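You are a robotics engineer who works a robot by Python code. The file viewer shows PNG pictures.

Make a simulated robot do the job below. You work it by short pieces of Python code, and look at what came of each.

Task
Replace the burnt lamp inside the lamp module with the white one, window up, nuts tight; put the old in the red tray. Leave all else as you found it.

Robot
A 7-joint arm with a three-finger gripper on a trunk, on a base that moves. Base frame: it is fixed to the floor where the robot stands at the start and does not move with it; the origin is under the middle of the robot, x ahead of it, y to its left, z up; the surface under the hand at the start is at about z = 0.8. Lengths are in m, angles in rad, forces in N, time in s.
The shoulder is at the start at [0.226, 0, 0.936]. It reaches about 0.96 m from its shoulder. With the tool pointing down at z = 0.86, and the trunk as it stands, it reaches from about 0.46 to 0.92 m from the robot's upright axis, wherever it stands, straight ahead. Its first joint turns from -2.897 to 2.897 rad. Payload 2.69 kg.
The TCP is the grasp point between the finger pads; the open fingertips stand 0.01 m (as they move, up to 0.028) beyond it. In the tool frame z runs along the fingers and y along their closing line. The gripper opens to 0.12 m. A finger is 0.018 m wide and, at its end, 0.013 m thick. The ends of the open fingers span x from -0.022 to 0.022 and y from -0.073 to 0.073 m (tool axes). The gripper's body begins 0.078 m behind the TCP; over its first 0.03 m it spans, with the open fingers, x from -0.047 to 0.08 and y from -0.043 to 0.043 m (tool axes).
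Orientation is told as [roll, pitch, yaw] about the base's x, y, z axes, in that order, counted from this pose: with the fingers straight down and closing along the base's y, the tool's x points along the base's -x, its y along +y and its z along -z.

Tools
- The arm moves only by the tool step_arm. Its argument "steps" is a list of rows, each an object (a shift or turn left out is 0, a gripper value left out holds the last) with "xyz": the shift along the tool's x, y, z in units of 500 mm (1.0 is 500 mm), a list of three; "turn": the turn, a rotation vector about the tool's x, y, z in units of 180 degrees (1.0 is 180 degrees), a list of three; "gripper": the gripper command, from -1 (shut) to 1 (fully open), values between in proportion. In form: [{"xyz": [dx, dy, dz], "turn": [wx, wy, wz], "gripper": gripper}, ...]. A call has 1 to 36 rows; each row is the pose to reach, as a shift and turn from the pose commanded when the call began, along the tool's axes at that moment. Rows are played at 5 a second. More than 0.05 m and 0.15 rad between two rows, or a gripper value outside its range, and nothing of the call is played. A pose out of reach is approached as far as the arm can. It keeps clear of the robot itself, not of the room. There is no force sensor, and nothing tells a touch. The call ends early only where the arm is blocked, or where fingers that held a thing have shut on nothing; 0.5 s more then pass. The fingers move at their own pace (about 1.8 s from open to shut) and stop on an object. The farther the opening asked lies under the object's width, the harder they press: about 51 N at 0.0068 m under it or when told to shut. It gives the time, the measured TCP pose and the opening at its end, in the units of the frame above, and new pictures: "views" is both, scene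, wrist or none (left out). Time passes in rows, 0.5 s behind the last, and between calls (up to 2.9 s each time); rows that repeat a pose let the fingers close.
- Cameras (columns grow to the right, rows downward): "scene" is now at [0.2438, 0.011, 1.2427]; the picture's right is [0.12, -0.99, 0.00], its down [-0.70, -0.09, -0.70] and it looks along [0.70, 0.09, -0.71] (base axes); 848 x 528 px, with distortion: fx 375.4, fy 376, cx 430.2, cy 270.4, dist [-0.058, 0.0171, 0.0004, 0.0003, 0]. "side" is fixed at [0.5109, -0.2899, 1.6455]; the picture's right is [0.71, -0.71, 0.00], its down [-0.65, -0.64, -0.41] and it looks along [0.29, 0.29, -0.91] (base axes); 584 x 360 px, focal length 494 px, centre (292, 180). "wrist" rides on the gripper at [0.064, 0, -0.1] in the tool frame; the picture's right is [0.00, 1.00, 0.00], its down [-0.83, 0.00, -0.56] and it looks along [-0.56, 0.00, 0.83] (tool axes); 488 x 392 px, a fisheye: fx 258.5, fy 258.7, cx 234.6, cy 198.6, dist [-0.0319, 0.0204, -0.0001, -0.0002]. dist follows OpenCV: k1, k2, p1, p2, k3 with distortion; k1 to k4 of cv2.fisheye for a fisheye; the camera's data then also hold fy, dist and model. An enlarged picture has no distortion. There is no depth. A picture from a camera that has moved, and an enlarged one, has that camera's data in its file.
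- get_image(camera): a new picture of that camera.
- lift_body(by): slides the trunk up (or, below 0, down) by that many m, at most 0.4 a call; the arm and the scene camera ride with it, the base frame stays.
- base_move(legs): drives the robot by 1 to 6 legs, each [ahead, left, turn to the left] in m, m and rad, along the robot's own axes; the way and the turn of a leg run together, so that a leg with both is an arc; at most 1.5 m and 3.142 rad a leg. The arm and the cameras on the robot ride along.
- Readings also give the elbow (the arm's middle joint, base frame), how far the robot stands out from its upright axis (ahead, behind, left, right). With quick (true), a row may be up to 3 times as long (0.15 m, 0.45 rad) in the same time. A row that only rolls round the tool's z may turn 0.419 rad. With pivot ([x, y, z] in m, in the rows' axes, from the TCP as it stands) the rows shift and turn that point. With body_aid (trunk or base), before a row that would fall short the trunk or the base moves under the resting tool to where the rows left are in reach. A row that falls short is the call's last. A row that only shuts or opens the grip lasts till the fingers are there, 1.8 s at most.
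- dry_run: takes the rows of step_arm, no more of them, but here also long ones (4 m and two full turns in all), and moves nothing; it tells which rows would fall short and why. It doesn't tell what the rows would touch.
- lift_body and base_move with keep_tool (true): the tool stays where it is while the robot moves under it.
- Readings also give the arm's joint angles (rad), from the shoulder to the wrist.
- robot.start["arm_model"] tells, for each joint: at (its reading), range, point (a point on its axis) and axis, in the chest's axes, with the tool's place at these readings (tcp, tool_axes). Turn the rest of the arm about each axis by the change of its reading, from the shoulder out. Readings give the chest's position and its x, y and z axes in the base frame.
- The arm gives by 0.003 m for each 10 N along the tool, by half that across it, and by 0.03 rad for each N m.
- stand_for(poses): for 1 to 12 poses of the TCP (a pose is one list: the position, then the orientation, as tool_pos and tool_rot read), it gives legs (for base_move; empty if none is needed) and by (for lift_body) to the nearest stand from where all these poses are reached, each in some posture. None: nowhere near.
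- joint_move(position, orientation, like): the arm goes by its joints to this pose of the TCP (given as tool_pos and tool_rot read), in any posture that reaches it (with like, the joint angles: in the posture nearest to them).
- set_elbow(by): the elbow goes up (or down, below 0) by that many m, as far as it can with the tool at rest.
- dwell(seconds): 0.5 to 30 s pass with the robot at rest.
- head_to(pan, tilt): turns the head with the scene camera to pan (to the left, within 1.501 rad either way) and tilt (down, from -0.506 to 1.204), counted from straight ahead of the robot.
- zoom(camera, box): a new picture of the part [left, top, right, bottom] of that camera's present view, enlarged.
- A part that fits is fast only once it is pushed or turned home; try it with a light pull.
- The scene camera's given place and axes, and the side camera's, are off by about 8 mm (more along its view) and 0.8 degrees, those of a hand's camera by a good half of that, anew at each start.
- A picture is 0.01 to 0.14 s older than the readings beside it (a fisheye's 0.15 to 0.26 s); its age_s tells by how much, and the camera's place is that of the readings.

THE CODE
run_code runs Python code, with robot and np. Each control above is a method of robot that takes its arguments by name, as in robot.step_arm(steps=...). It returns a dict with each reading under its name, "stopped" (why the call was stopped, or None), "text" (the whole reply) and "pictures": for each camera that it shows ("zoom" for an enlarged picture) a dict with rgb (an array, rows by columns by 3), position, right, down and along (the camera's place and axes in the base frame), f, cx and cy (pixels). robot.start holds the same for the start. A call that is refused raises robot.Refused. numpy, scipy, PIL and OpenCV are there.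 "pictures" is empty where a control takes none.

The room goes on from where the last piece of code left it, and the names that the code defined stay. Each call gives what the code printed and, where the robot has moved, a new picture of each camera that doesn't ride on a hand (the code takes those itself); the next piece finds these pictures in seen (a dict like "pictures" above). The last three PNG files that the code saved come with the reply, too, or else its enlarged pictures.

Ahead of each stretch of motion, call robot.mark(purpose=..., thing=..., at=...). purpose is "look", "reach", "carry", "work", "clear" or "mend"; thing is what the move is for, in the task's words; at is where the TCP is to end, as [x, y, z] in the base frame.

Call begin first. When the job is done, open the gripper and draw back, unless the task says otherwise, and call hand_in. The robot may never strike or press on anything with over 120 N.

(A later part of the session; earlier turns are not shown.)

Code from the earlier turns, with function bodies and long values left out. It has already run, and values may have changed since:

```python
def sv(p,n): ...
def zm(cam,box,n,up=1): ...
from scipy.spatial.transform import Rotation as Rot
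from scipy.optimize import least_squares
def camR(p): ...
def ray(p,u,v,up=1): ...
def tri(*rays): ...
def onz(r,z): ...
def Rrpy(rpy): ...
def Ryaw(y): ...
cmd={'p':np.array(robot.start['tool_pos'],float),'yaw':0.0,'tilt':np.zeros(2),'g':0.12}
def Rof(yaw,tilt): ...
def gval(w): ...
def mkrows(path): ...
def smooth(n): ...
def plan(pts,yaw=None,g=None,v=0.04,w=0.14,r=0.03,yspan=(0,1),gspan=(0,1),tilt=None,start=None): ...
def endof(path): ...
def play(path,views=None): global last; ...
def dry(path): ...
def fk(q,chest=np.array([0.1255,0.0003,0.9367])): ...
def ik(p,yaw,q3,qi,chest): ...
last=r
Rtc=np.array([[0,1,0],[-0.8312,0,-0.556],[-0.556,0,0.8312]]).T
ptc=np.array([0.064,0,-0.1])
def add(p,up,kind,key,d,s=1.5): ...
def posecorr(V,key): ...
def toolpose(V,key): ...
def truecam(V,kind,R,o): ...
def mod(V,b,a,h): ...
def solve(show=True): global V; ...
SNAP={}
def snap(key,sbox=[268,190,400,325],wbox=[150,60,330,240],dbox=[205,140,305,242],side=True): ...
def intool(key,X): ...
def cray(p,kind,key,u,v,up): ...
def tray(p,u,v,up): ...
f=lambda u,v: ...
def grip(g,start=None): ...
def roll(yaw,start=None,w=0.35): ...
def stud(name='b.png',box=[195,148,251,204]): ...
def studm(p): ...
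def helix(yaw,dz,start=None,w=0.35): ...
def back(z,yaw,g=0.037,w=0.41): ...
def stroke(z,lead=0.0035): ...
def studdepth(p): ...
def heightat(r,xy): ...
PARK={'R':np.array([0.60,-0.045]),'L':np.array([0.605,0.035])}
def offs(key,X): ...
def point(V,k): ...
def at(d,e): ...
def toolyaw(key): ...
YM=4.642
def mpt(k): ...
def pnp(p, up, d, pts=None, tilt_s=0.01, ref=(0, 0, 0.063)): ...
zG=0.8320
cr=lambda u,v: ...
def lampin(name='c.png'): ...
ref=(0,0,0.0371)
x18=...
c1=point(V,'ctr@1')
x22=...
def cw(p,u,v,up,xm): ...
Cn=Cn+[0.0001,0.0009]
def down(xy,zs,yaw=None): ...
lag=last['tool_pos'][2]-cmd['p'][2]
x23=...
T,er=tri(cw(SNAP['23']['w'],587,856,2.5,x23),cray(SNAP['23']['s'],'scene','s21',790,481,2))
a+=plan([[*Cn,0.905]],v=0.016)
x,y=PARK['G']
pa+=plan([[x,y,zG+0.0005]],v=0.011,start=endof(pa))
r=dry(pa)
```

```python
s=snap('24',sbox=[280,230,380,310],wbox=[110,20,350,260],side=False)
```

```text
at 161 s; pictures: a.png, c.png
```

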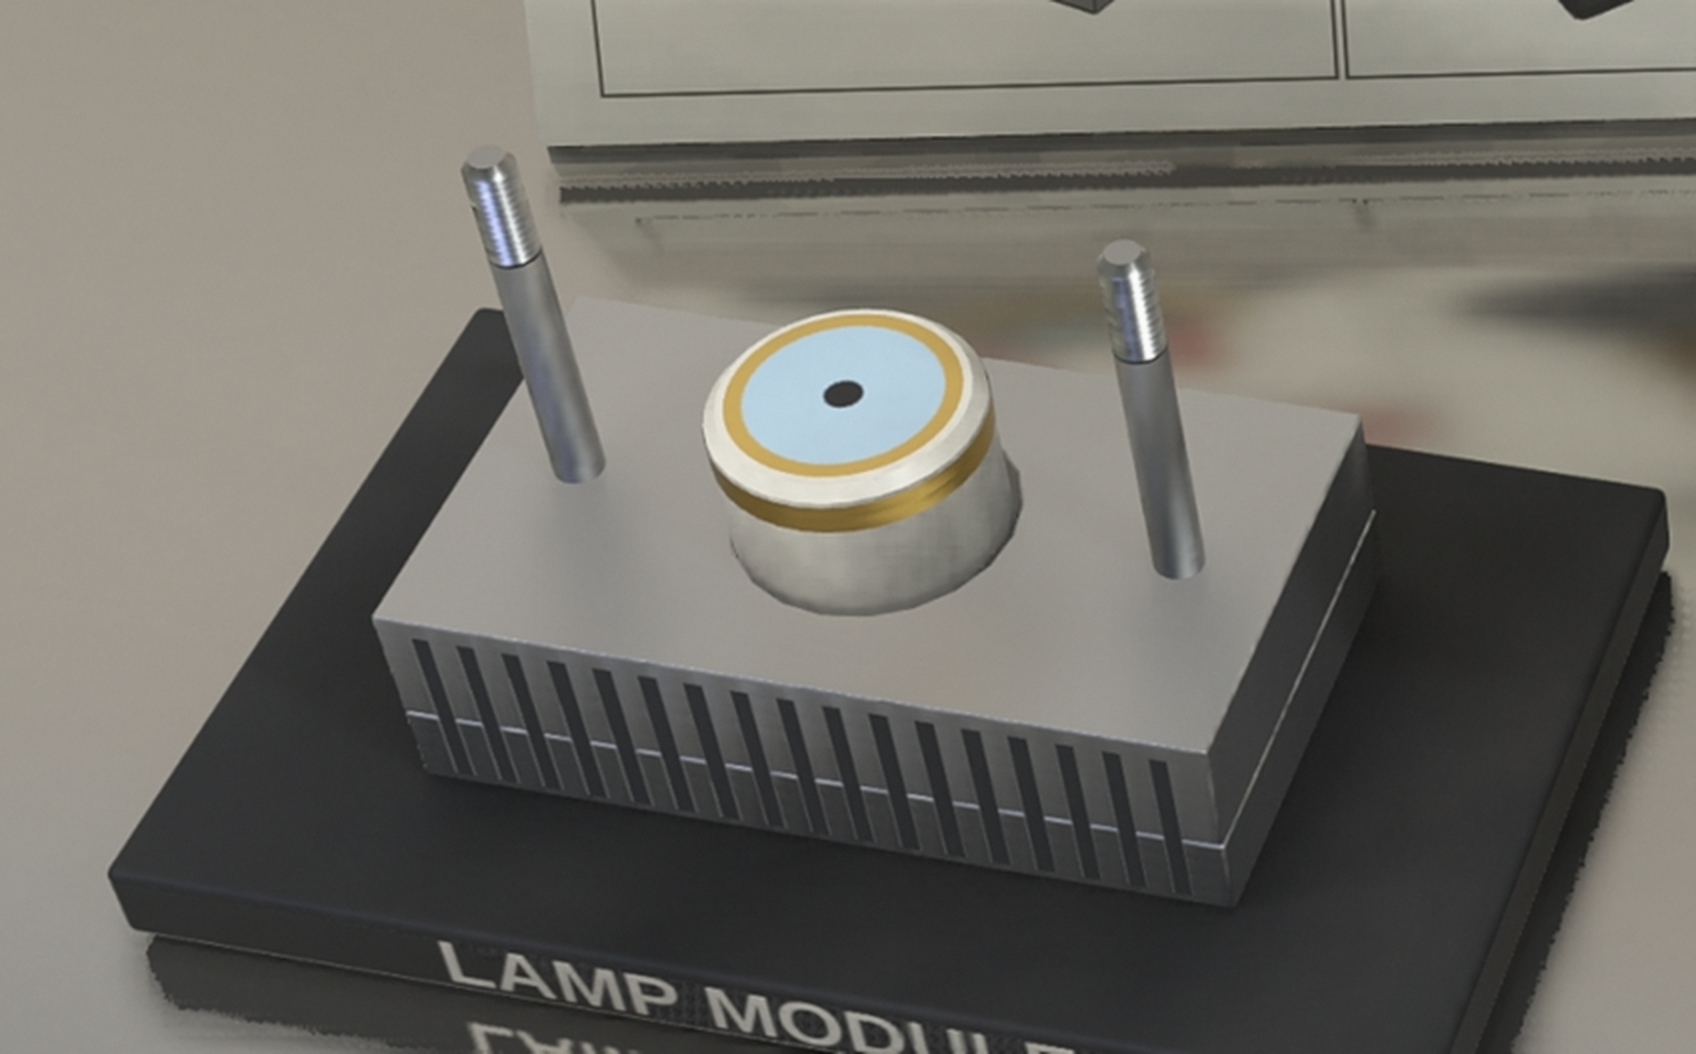

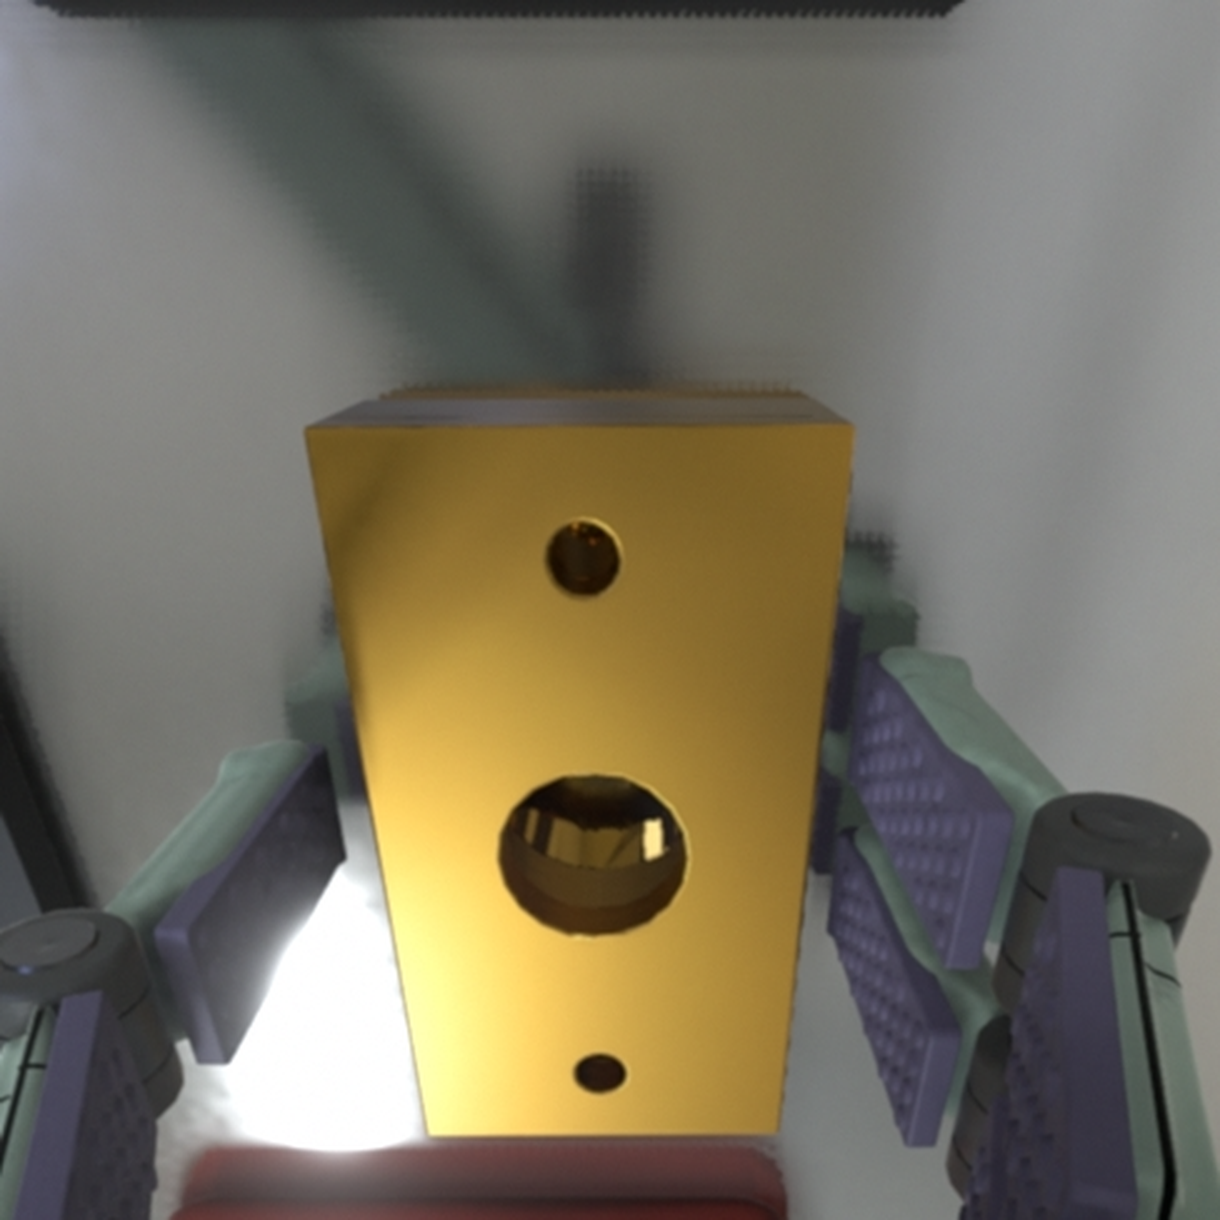

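```python
x,y=PARK['G']+[0.0007,0.0005]
a=[(np.array([x,y,zG+0.0005]),YM,0.064,cmd['tilt'])]; a+=grip(0.048,endof(a)); play(a)
assert 0.053<last['finger_gap']<0.058
Cg=np.array([0.7083,0.0030])
pa=plan([[x,y,0.89],[x,-0.125,0.945],[*Cg,0.948],[*Cg,0.935]],v=0.03,r=0.02)
pa+=plan([[*Cg,0.9255]],v=0.004,start=endof(pa))
r=dry(pa); assert 'every row' in r['text']
robot.mark(purpose='carry',thing='gold block of the lamp module',at=[*Cg,0.872]); play(pa)
```

```text
t 161.9 cmd [ 0.7057 -0.1625  0.8325] 4.642 pos [0.7055, -0.1643, 0.8318] rot [0.001, 0.001, -1.645] gap 0.056 
   q [-1.211, 1.906, 1.389, 2.091, 1.19, 1.555, -2.405] elbow [0.4589, 0.1023, 1.0622] chest [0.2057, -0.2025, 0.936]
every row is in reach
t 165.3 cmd [0.7083 0.003  0.9255] 4.642 pos [0.7089, 0.0031, 0.9256] rot [0.001, 0.001, -1.645] gap 0.056 
   q [-1.436, 1.895, 1.232, 1.787, 1.169, 1.812, -1.955] elbow [0.3838, 0.1275, 1.0602] chest [0.2051, -0.2015, 0.9352]
at 165 s; pictures: scene, side
```

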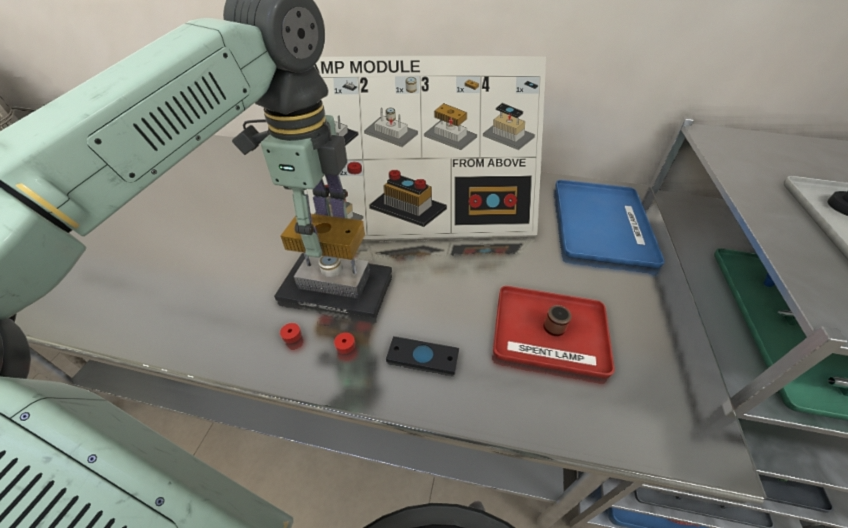

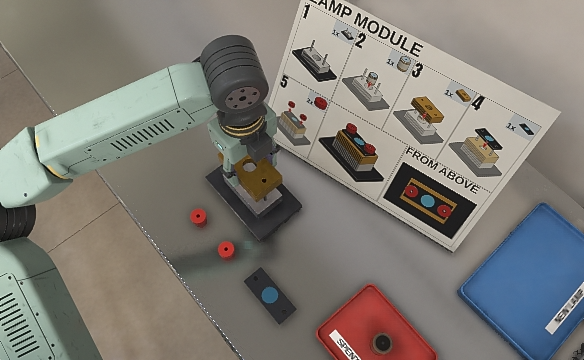

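```python
s=snap('25',sbox=[268,195,400,320],wbox=[110,20,350,260],dbox=[200,135,305,245])
```

```text
at 165 s; pictures: a.png, c.png, b.png
```

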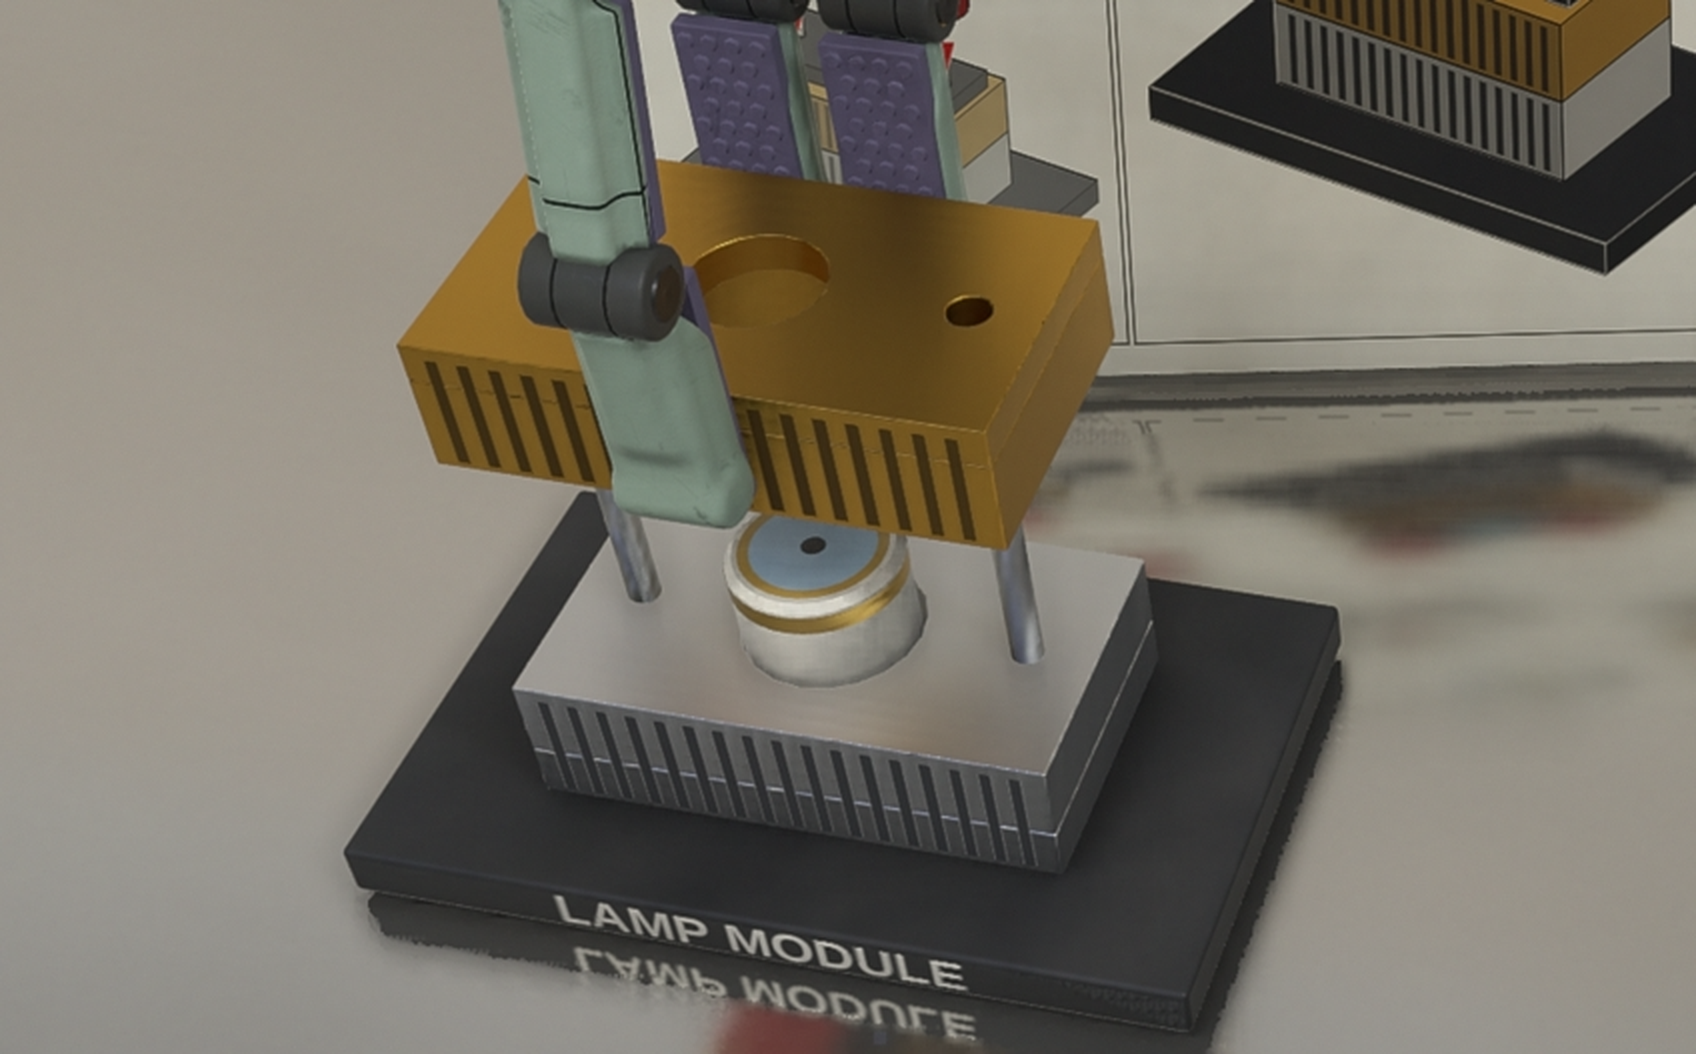

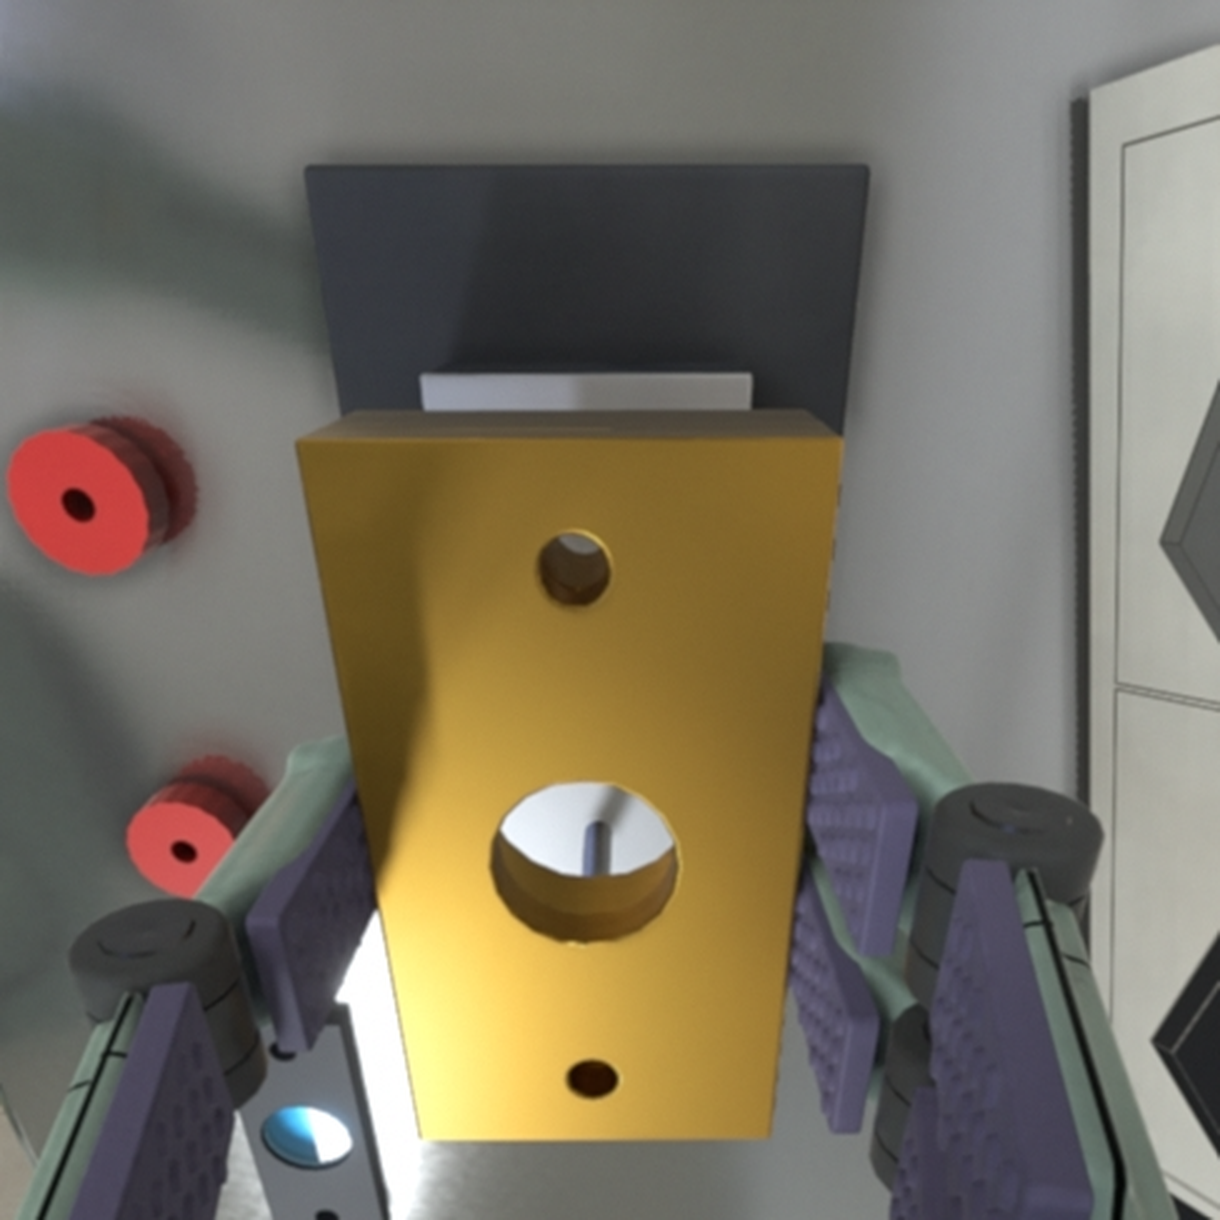

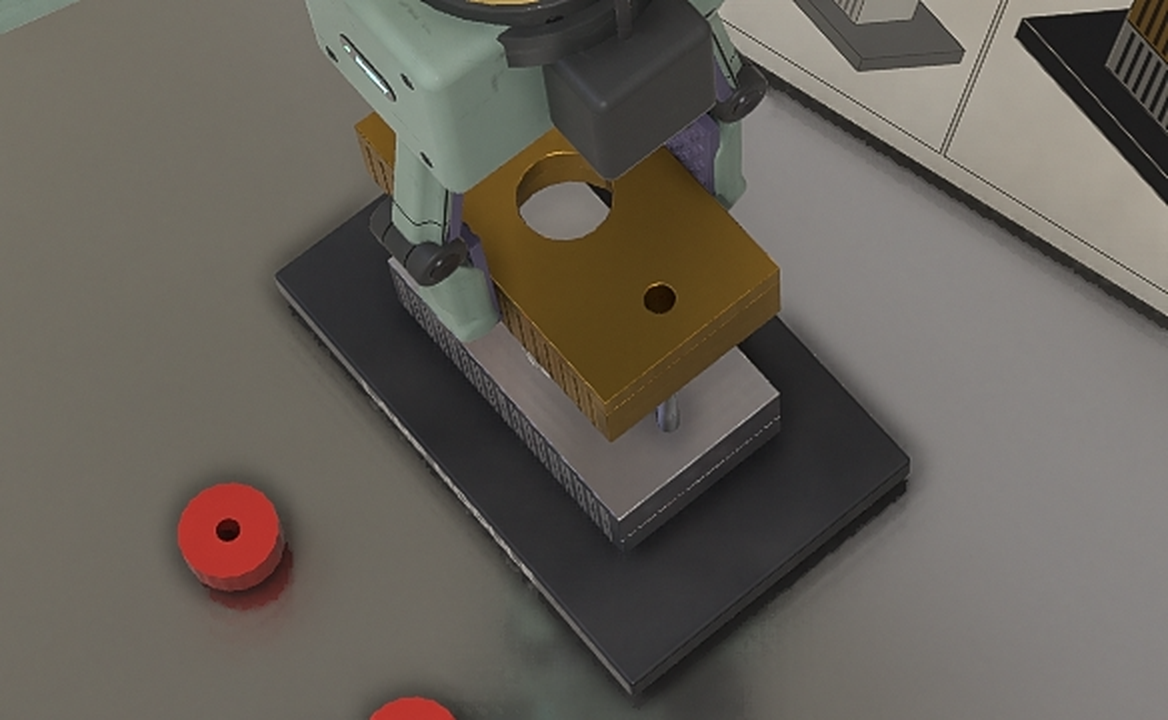

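```python
EP='1'
def rel(sn,obs,top,show=True):
    # obs: {cam:{name:(u,v)}}; names starting with '*' are on the held part
    Rc,oc=truecam(V,'wrist',Rtc,ptc); ym=V['yaw'][0]+V['m'+EP][2]; Rm=Rot.from_euler('z',ym).as_matrix(); c=point(V,'ctr@'+EP)
    ups={'s':2,'w':2.5,'d':2}; sp=V['sp'][0]/2
    def P(k):
        if k in('pkL','pkR'): return Rm.T@(V[k]-c)
        if k=='holeL': return np.array([0,sp,top])
        if k=='holeR': return np.array([0,-sp,top])
        if k[:2]=='pb': return mpt('pl'+k[2:])-[0,0,0.008]
        return mpt(k)
    cams={k:truecam(V,{'s':'scene','d':'side'}[k],camR(sn[k]),np.array(sn[k]['position'])) for k in obs if k!='w'}
    piv=np.array([0,0,top])
    def part(x,X): return Rot.from_rotvec(x[3:6]).as_matrix()@(X-piv)+piv+x[:3]
    def f(x):
        out=[]
        for cam,d in obs.items():
            p=sn[cam]; up=ups[cam]
            for k,uv in d.items():
                X=part(x,P(k[1:])) if k[0]=='*' else P(k)
                if cam=='w': q=Rc.T@(Rof(x[9],x[10:12]).T@(X-x[6:9])-oc)
                else:
                    R,o=cams[cam]; q=R.T@(c+Rm@X-o-(x[12:15] if cam=='s' else x[15:18]))
                out+=[((q[0]/q[2]*p['f']+p['cx'])*up-.5-uv[0])/1.3,((q[1]/q[2]*p['f']+p['cy'])*up-.5-uv[1])/1.3]
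        return np.r_[out,x[10:12]/0.005,x[12:18]/0.001,x[3:5]/0.02]
    x0=np.zeros(18); x0[2]=0.03; x0[8]=cmd['p'][2]-c[2]; x0[9]=cmd['yaw']-ym
    s=least_squares(f,x0,x_scale=np.r_[[.001]*3,[.01]*3,[.001]*3,[.01]*3,[.001]*6],loss='soft_l1',f_scale=2); x=s.x
    print('part shift',x[:3],'rot',x[3:6],'tool',x[6:9],x[9]-1.5*np.pi,x[10:12],'rms',np.sqrt((s.fun**2).mean()).round(2))
    h=V['hs'][0]-x[2]
    for a in (sp,-sp): print('  hole axis - stud at tip height (mm)',((part(x,np.array([0,a,h]))-[0,a,0])[:2]*1e3).round(2))
    return x
x=rel(SNAP['25'],{'s':{'baseFL':(343,852),'baseFR':(1189,995),'baseBR':(1338,607),'stFL':(512,687),'stFR':(1046,774),'stBR':(1144,560),'*goldFL':(397,345),'*goldFR':(987,432),'*goldBR':(1095,221),'*stFL':(439,462),'*stFR':(1008,549),'*holeR':(968,310)},
 'w':{'baseFL':(304,166),'baseBL':(870,165),'stFL':(420,374),'stBL':(753,373),'pkL':(79,505),'pkR':(184,852),'*goldFL':(296,440),'*goldBL':(842,436),'*goldBR':(770,1138),'*goldFR':(420,1139),'*holeL':(574,568),'*holeR':(593,1079)},
 'd':{'baseFL':(274,277),'baseFR':(632,683),'baseBR':(910,459),'stFR':(620,518),'stBR':(780,393),'stFL':(388,261),'*goldFL':(354,125),'*goldFR':(604,403),'*goldBR':(779,267),'*holeR':(660,298),'*stFR':(612,442)}},0.063)
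```

```text
part shift [ 0.0014 -0.      0.0527] rot [ 0.0019 -0.0025  0.    ] tool [0.0013 0.0003 0.1231] -0.0026329414726777856 [ 0.0017 -0.0015] rms 0.72
  hole axis - stud at tip height (mm) [1.44 0.02]
  hole axis - stud at tip height (mm) [1.44 0.02]
at 165 s; pictures: none, as the robot has not moved
```

```python
Cg=Cg+[-0.0014,0.0001]
play(down(Cg,[0.9245,0.923,0.9215,0.920,0.918,0.915]))
lag=last['tool_pos'][2]-cmd['p'][2]; print('lag',lag)
if lag<0.002:
    play(down(Cg,[0.911,0.904,0.897,0.892,0.889,0.886]))
    lag=last['tool_pos'][2]-cmd['p'][2]; print('lag',lag)
    if lag<0.002:
        play(down(Cg,[0.882,0.877,0.8735,0.8715]))
s=snap('26',sbox=[275,200,385,300],wbox=[110,20,350,260],side=False)
```

```text
t 166.7 cmd [0.7069 0.0031 0.915 ] 4.642 pos [0.7072, 0.0031, 0.9159] rot [-0.001, 0.001, -1.645] gap 0.056 
   q [-1.445, 1.883, 1.244, 1.81, 1.18, 1.798, -1.958] elbow [0.3813, 0.1291, 1.0584] chest [0.2052, -0.2014, 0.9352]
lag 0.0009000000000000119
t 168.3 cmd [0.7069 0.0031 0.886 ] 4.642 pos [0.7062, 0.0028, 0.8841] rot [0.001, 0.001, -1.645] gap 0.056 
   q [-1.456, 1.847, 1.288, 1.857, 1.22, 1.752, -1.972] elbow [0.3777, 0.1319, 1.0422] chest [0.2051, -0.2015, 0.9352]
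lag -0.0019000000000000128
t 169.3 cmd [0.7069 0.0031 0.8715] 4.642 pos [0.7066, 0.0034, 0.8733] rot [-0.001, -0.004, -1.646] gap 0.056 
   q [-1.459, 1.831, 1.306, 1.871, 1.234, 1.737, -1.974] elbow [0.3774, 0.1345, 1.0351] chest [0.2048, -0.2015, 0.9354]
at 169 s; pictures: scene, side, a.png, c.png
```

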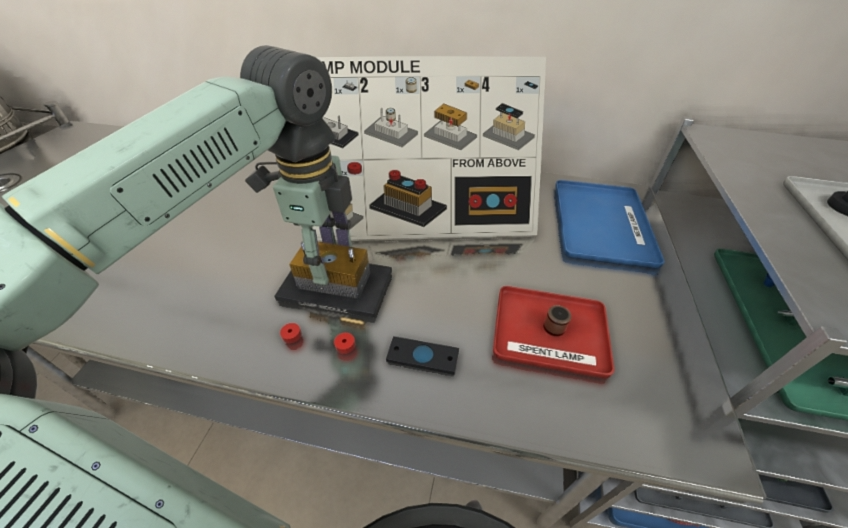

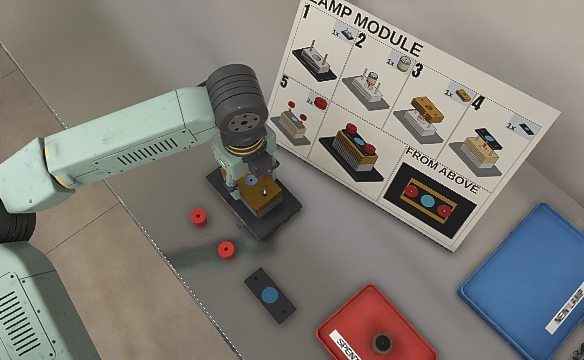

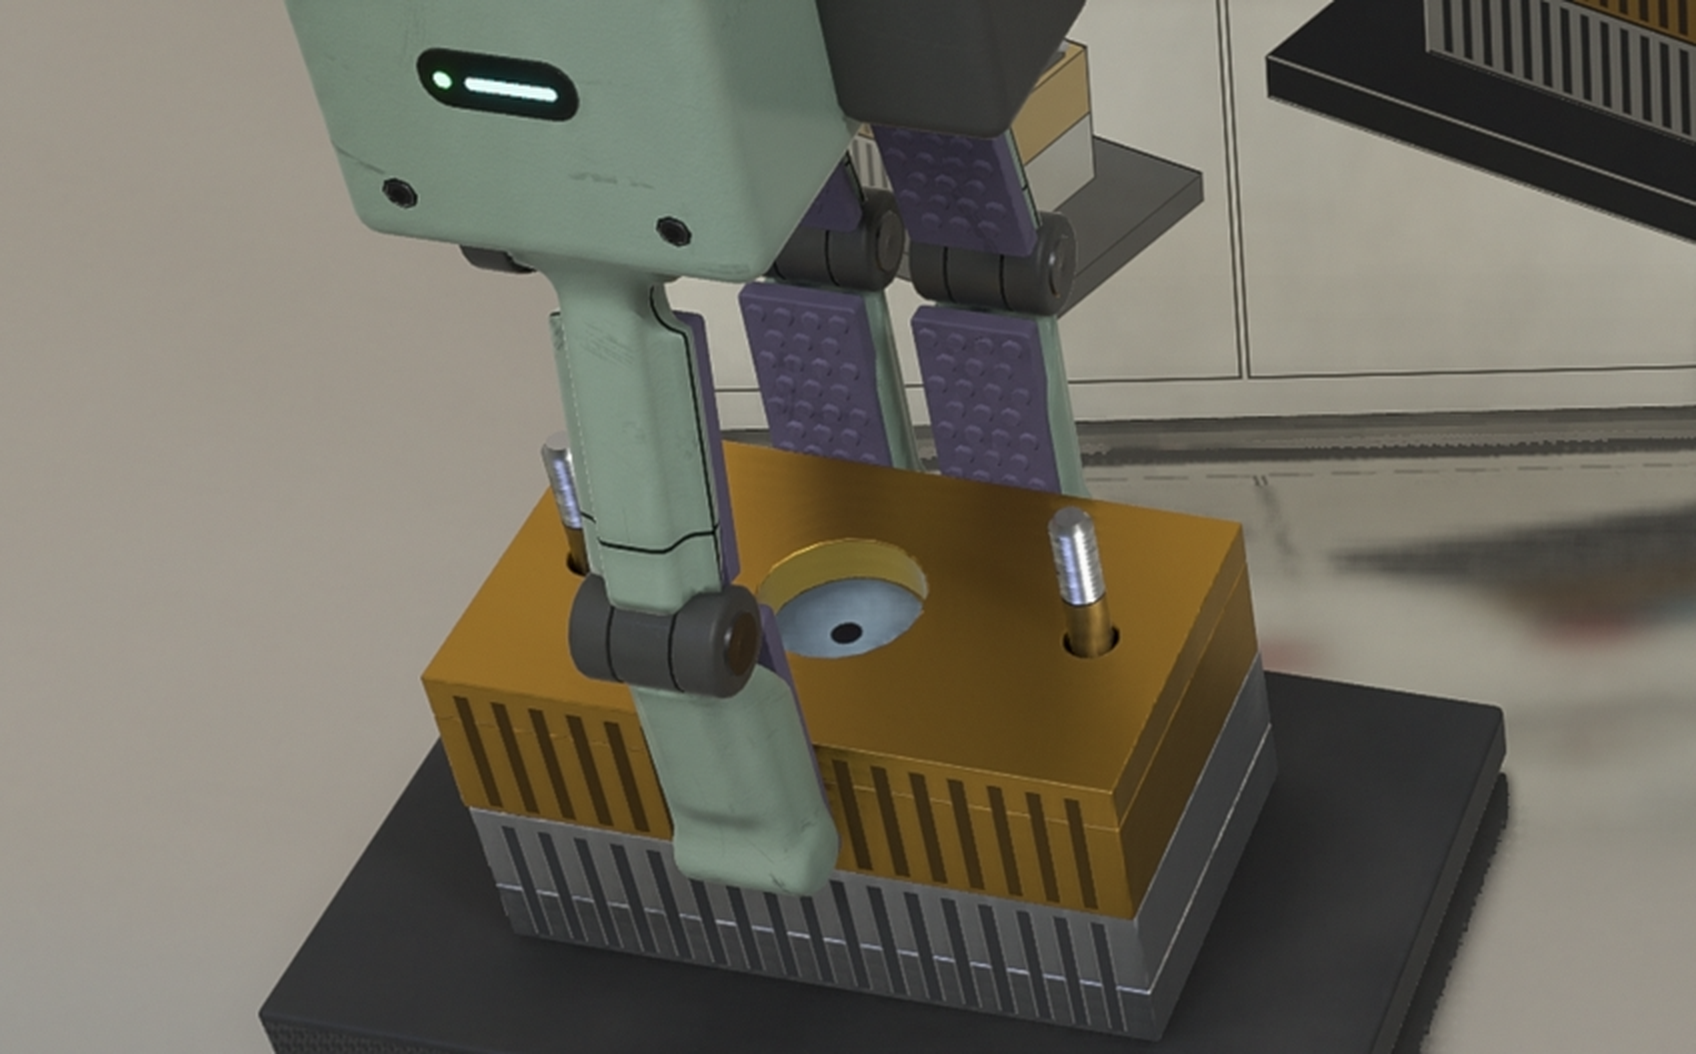

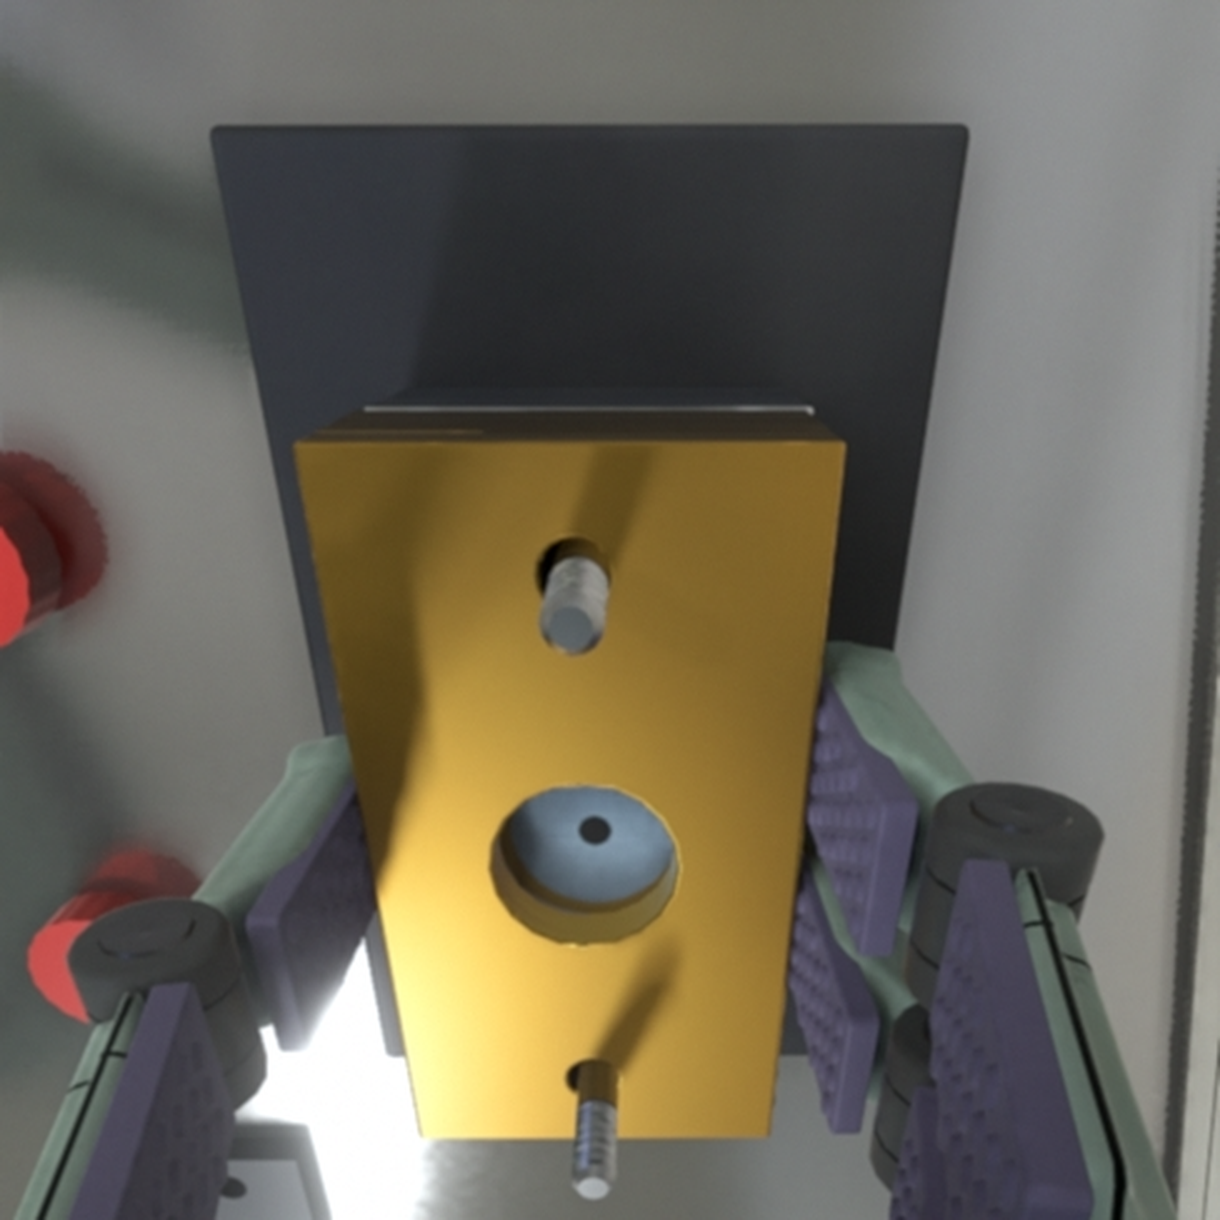

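```python
robot.mark(purpose='clear',thing='gold block of the lamp module',at=[*Cg,0.905])
a=grip(0.072); a+=plan([[*Cg,0.905]],v=0.016); play(a)
x,y=PARK['P']+[0.0005,0]
pa=plan([[*Cg,0.942],[0.655,-0.085,0.938],[x,y,0.885],[x,y,0.85]],g=0.052,v=0.032,r=0.018,gspan=(0.2,1))
pa+=plan([[x,y,0.8286]],v=0.008,start=endof(pa))
r=dry(pa); assert 'every row' in r['text']
robot.mark(purpose='reach',thing='window plate',at=[x,y,0.8285]); play(pa)
```

```text
t 171.0 cmd [0.7069 0.0031 0.905 ] 4.642 pos [0.7053, 0.002, 0.903] rot [0.0, 0.002, -1.647] gap 0.0719 
   q [-1.447, 1.857, 1.255, 1.836, 1.203, 1.787, -1.972] elbow [0.3815, 0.1317, 1.0504] chest [0.2046, -0.2022, 0.9371]
every row is in reach
t 174.2 cmd [ 0.6005 -0.155   0.8286] 4.642 pos [0.6003, -0.1562, 0.8281] rot [-0.002, 0.0, -1.645] gap 0.0515 
   q [-1.456, 1.89, 1.248, 2.402, 1.117, 1.545, -2.492] elbow [0.3787, 0.1278, 1.0551] chest [0.2051, -0.2036, 0.935]
at 174 s; pictures: scene, side
```

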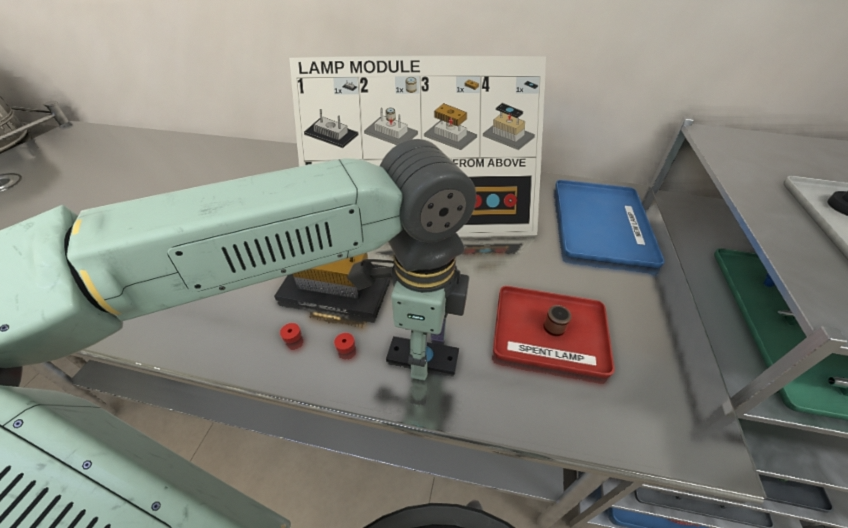

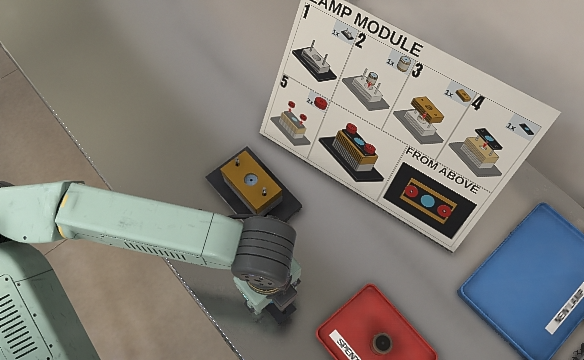

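```python
s=snap('27',sbox=[375,315,475,390],wbox=[110,20,350,260],dbox=[205,140,305,242])
```

```text
at 174 s; pictures: a.png, c.png, b.png
```

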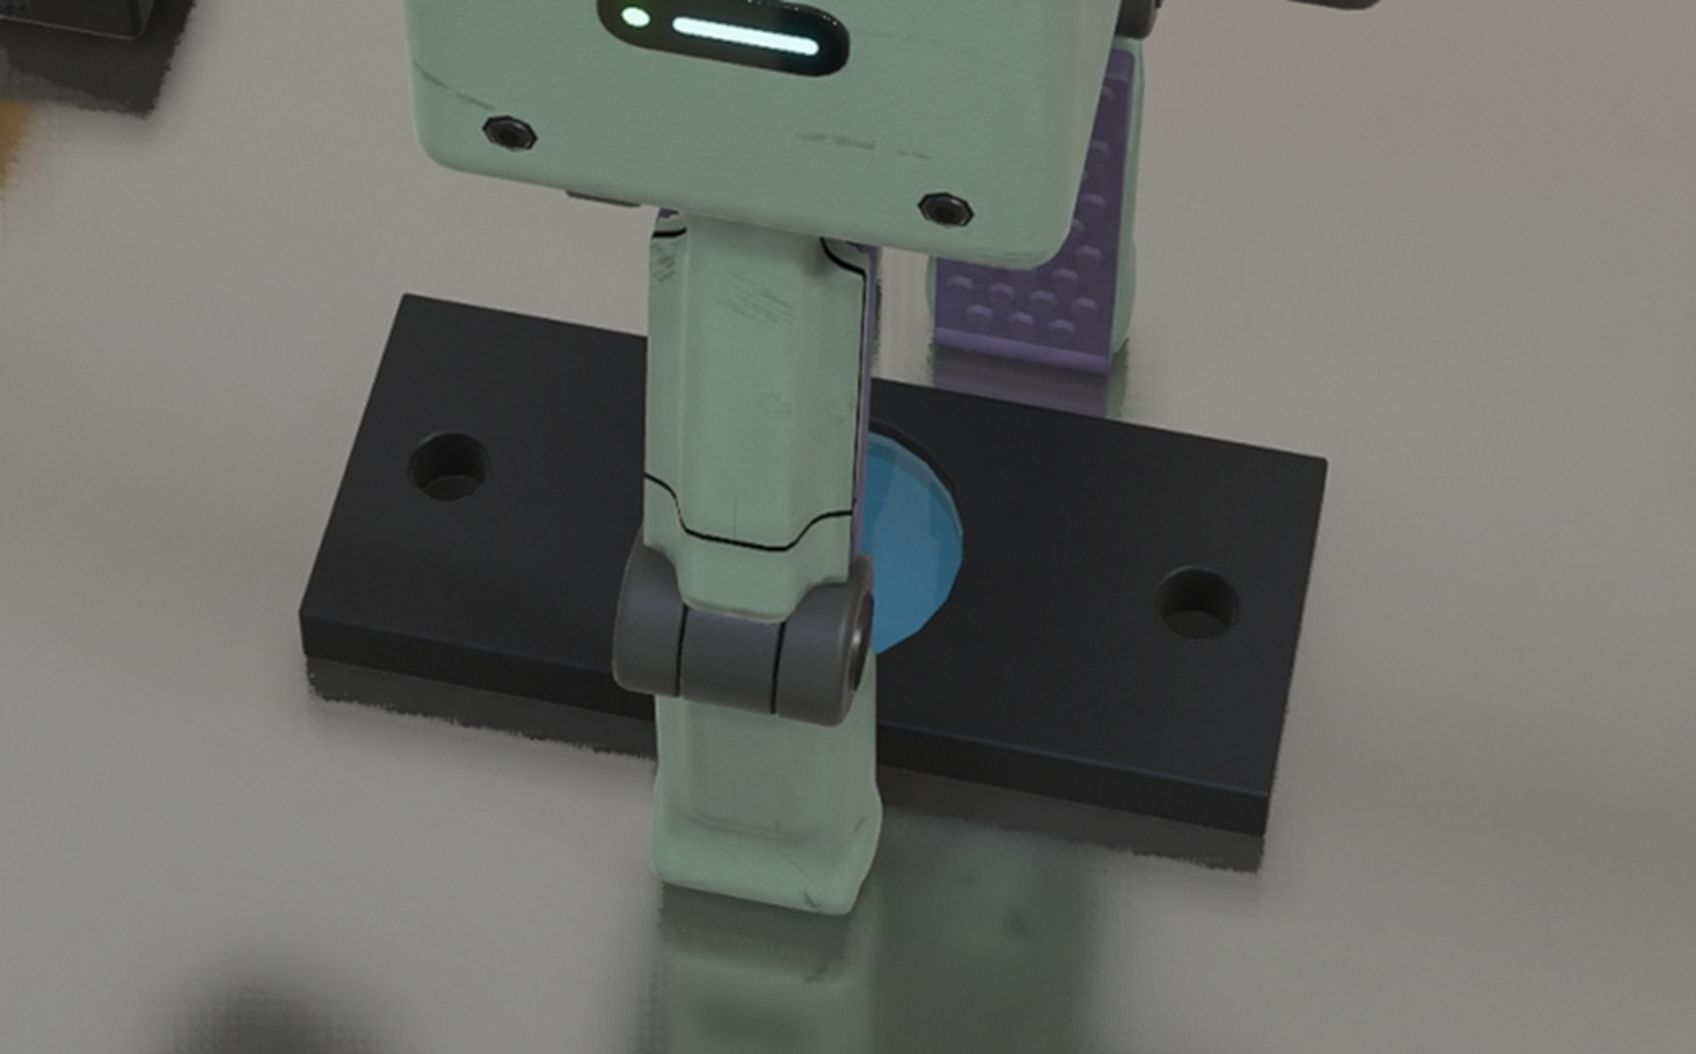

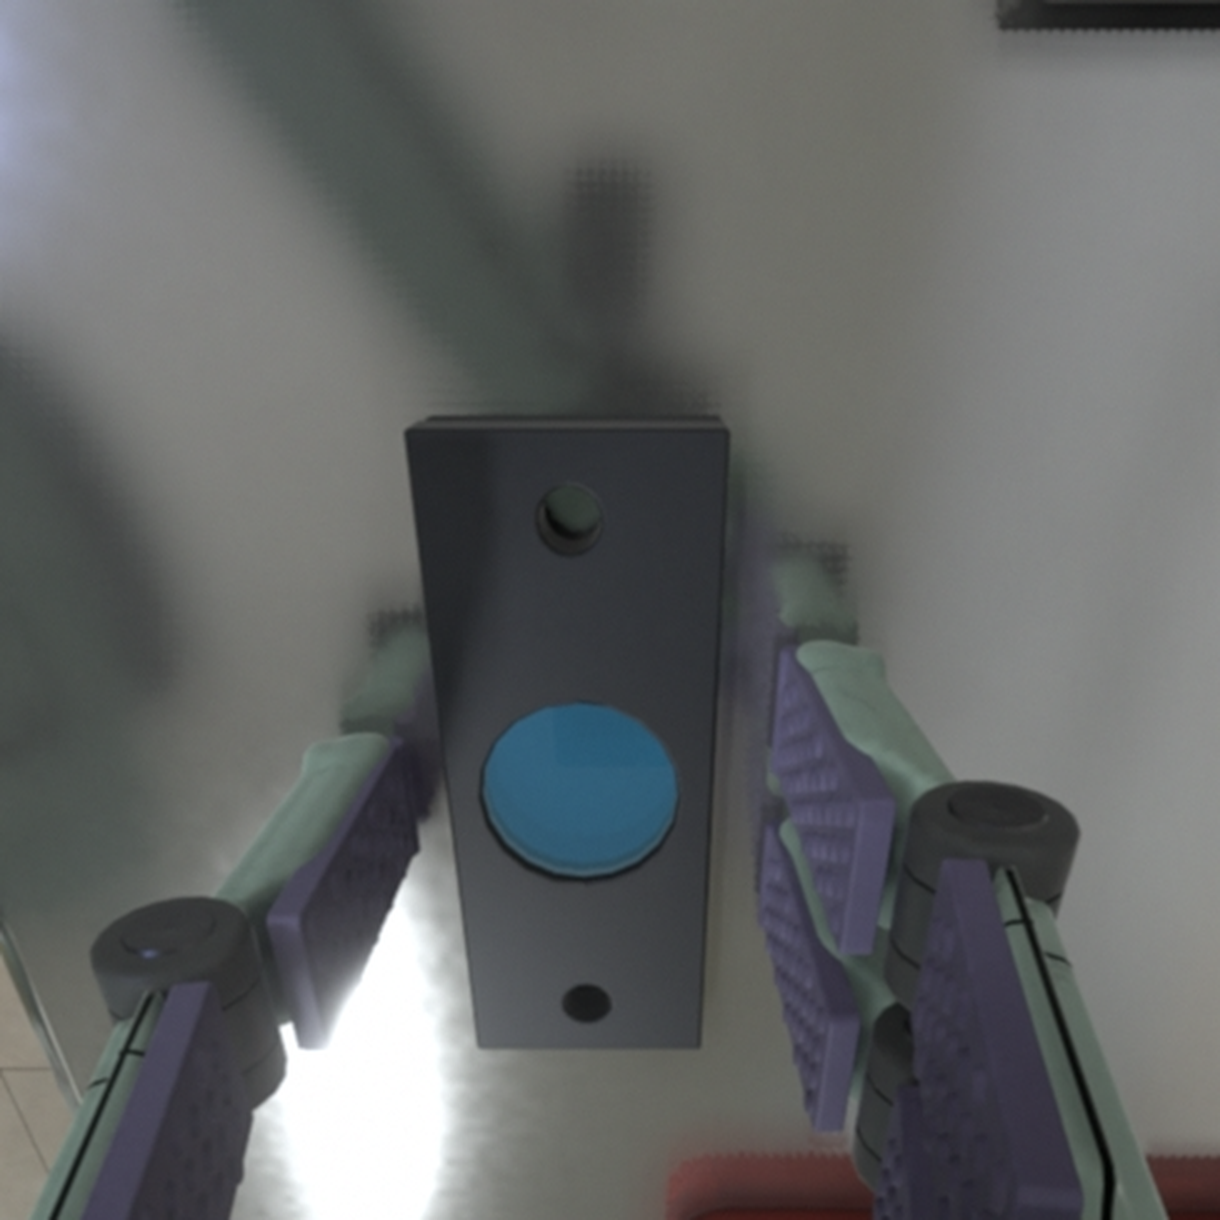

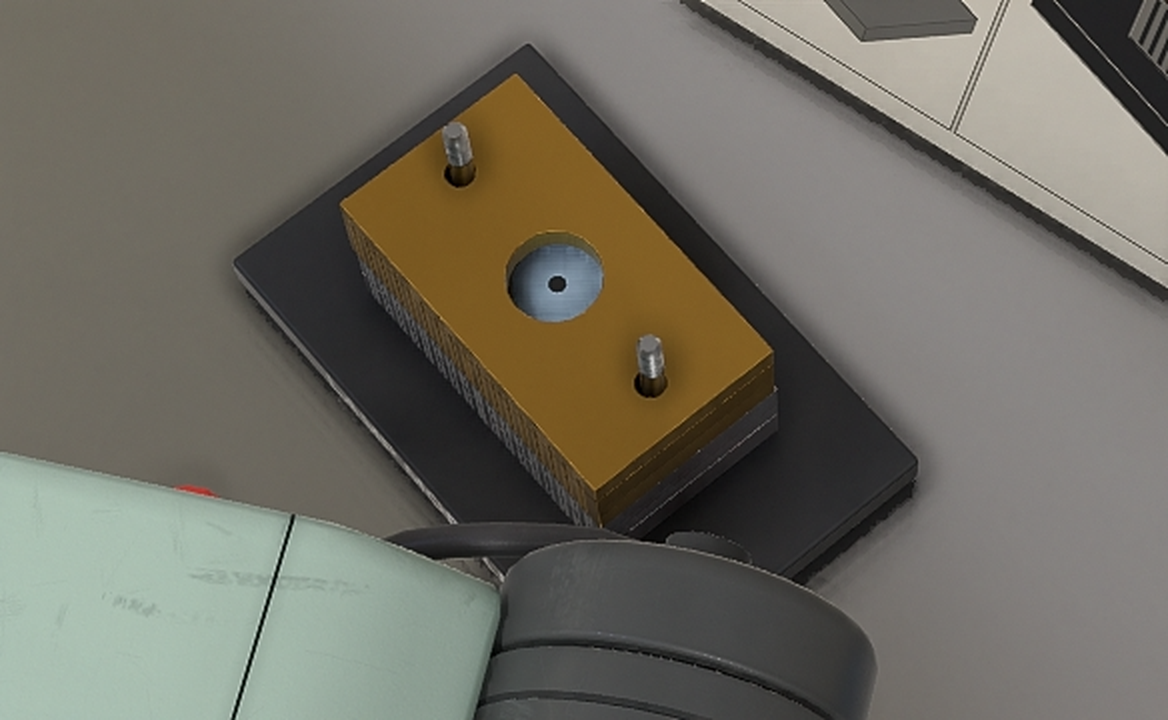

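```python
sp=V['sp'][0]/2; pp={'holeL':np.array([0,sp,0.071]),'holeR':np.array([0,-sp,0.071])}
xa,ea=pnp(SNAP['27']['w'],2.5,dict(plFL=(404,431),plBL=(731,430),plBR=(701,1048),plFR=(477,1048),holeL=(569,520),holeR=(586,1003)),pts=pp,tilt_s=0.003)
xb,eb=pnp(SNAP['12']['w'],2.5,dict(plFL=(415,436),plBL=(742,435),plBR=(709,1058),plFR=(483,1058),holeL=(579,527),holeR=(594,1013)),pts=pp,tilt_s=0.003)
dz=np.clip(ea[2]-eb[2],0,0.002); x,y=cmd['p'][:2]+[-0.0011,0.0003]; z=0.8286-dz; print(z)
a=[(np.array([x,y,z]),YM,0.046,cmd['tilt'])]; a+=grip(0.031,endof(a)); play(a)
assert 0.036<last['finger_gap']<0.04
Cp=np.array([0.7071,0.0031])
pa=plan([[x,y,0.885],[0.645,-0.10,0.938],[*Cp,0.942],[*Cp,0.93]],v=0.03,r=0.02)
pa+=plan([[*Cp,0.9205]],v=0.004,start=endof(pa))
r=dry(pa); assert 'every row' in r['text']
robot.mark(purpose='carry',thing='window plate',at=[*Cp,0.895]); play(pa)
```

```text
tool in module [ 0.0013 -0.0016  0.0941] yaw err 0.0017 tilt [-0.0017 -0.0002] ref in tool [ 0.0016 -0.0013  0.0311] rms 0.74
tool in module [ 0.     -0.0013  0.0922] yaw err 0.0021 tilt [ 0.0012 -0.    ] ref in tool [ 0.0012 -0.      0.0292] rms 0.79
0.8267138024693197
t 175.4 cmd [ 0.5994 -0.1547  0.8267] 4.642 pos [0.6003, -0.1563, 0.8278] rot [0.001, 0.0, -1.644] gap 0.0381 
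   q [-1.457, 1.89, 1.246, 2.407, 1.122, 1.539, -2.494] elbow [0.3779, 0.129, 1.0597] chest [0.205, -0.2036, 0.9351]
every row is in reach
t 178.9 cmd [0.7071 0.0031 0.9205] 4.642 pos [0.7064, 0.0018, 0.9183] rot [-0.001, 0.0, -1.644] gap 0.0381 
   q [-1.445, 1.885, 1.239, 1.806, 1.178, 1.803, -1.96] elbow [0.379, 0.1283, 1.0567] chest [0.2059, -0.2029, 0.936]
at 179 s; pictures: scene, side
```

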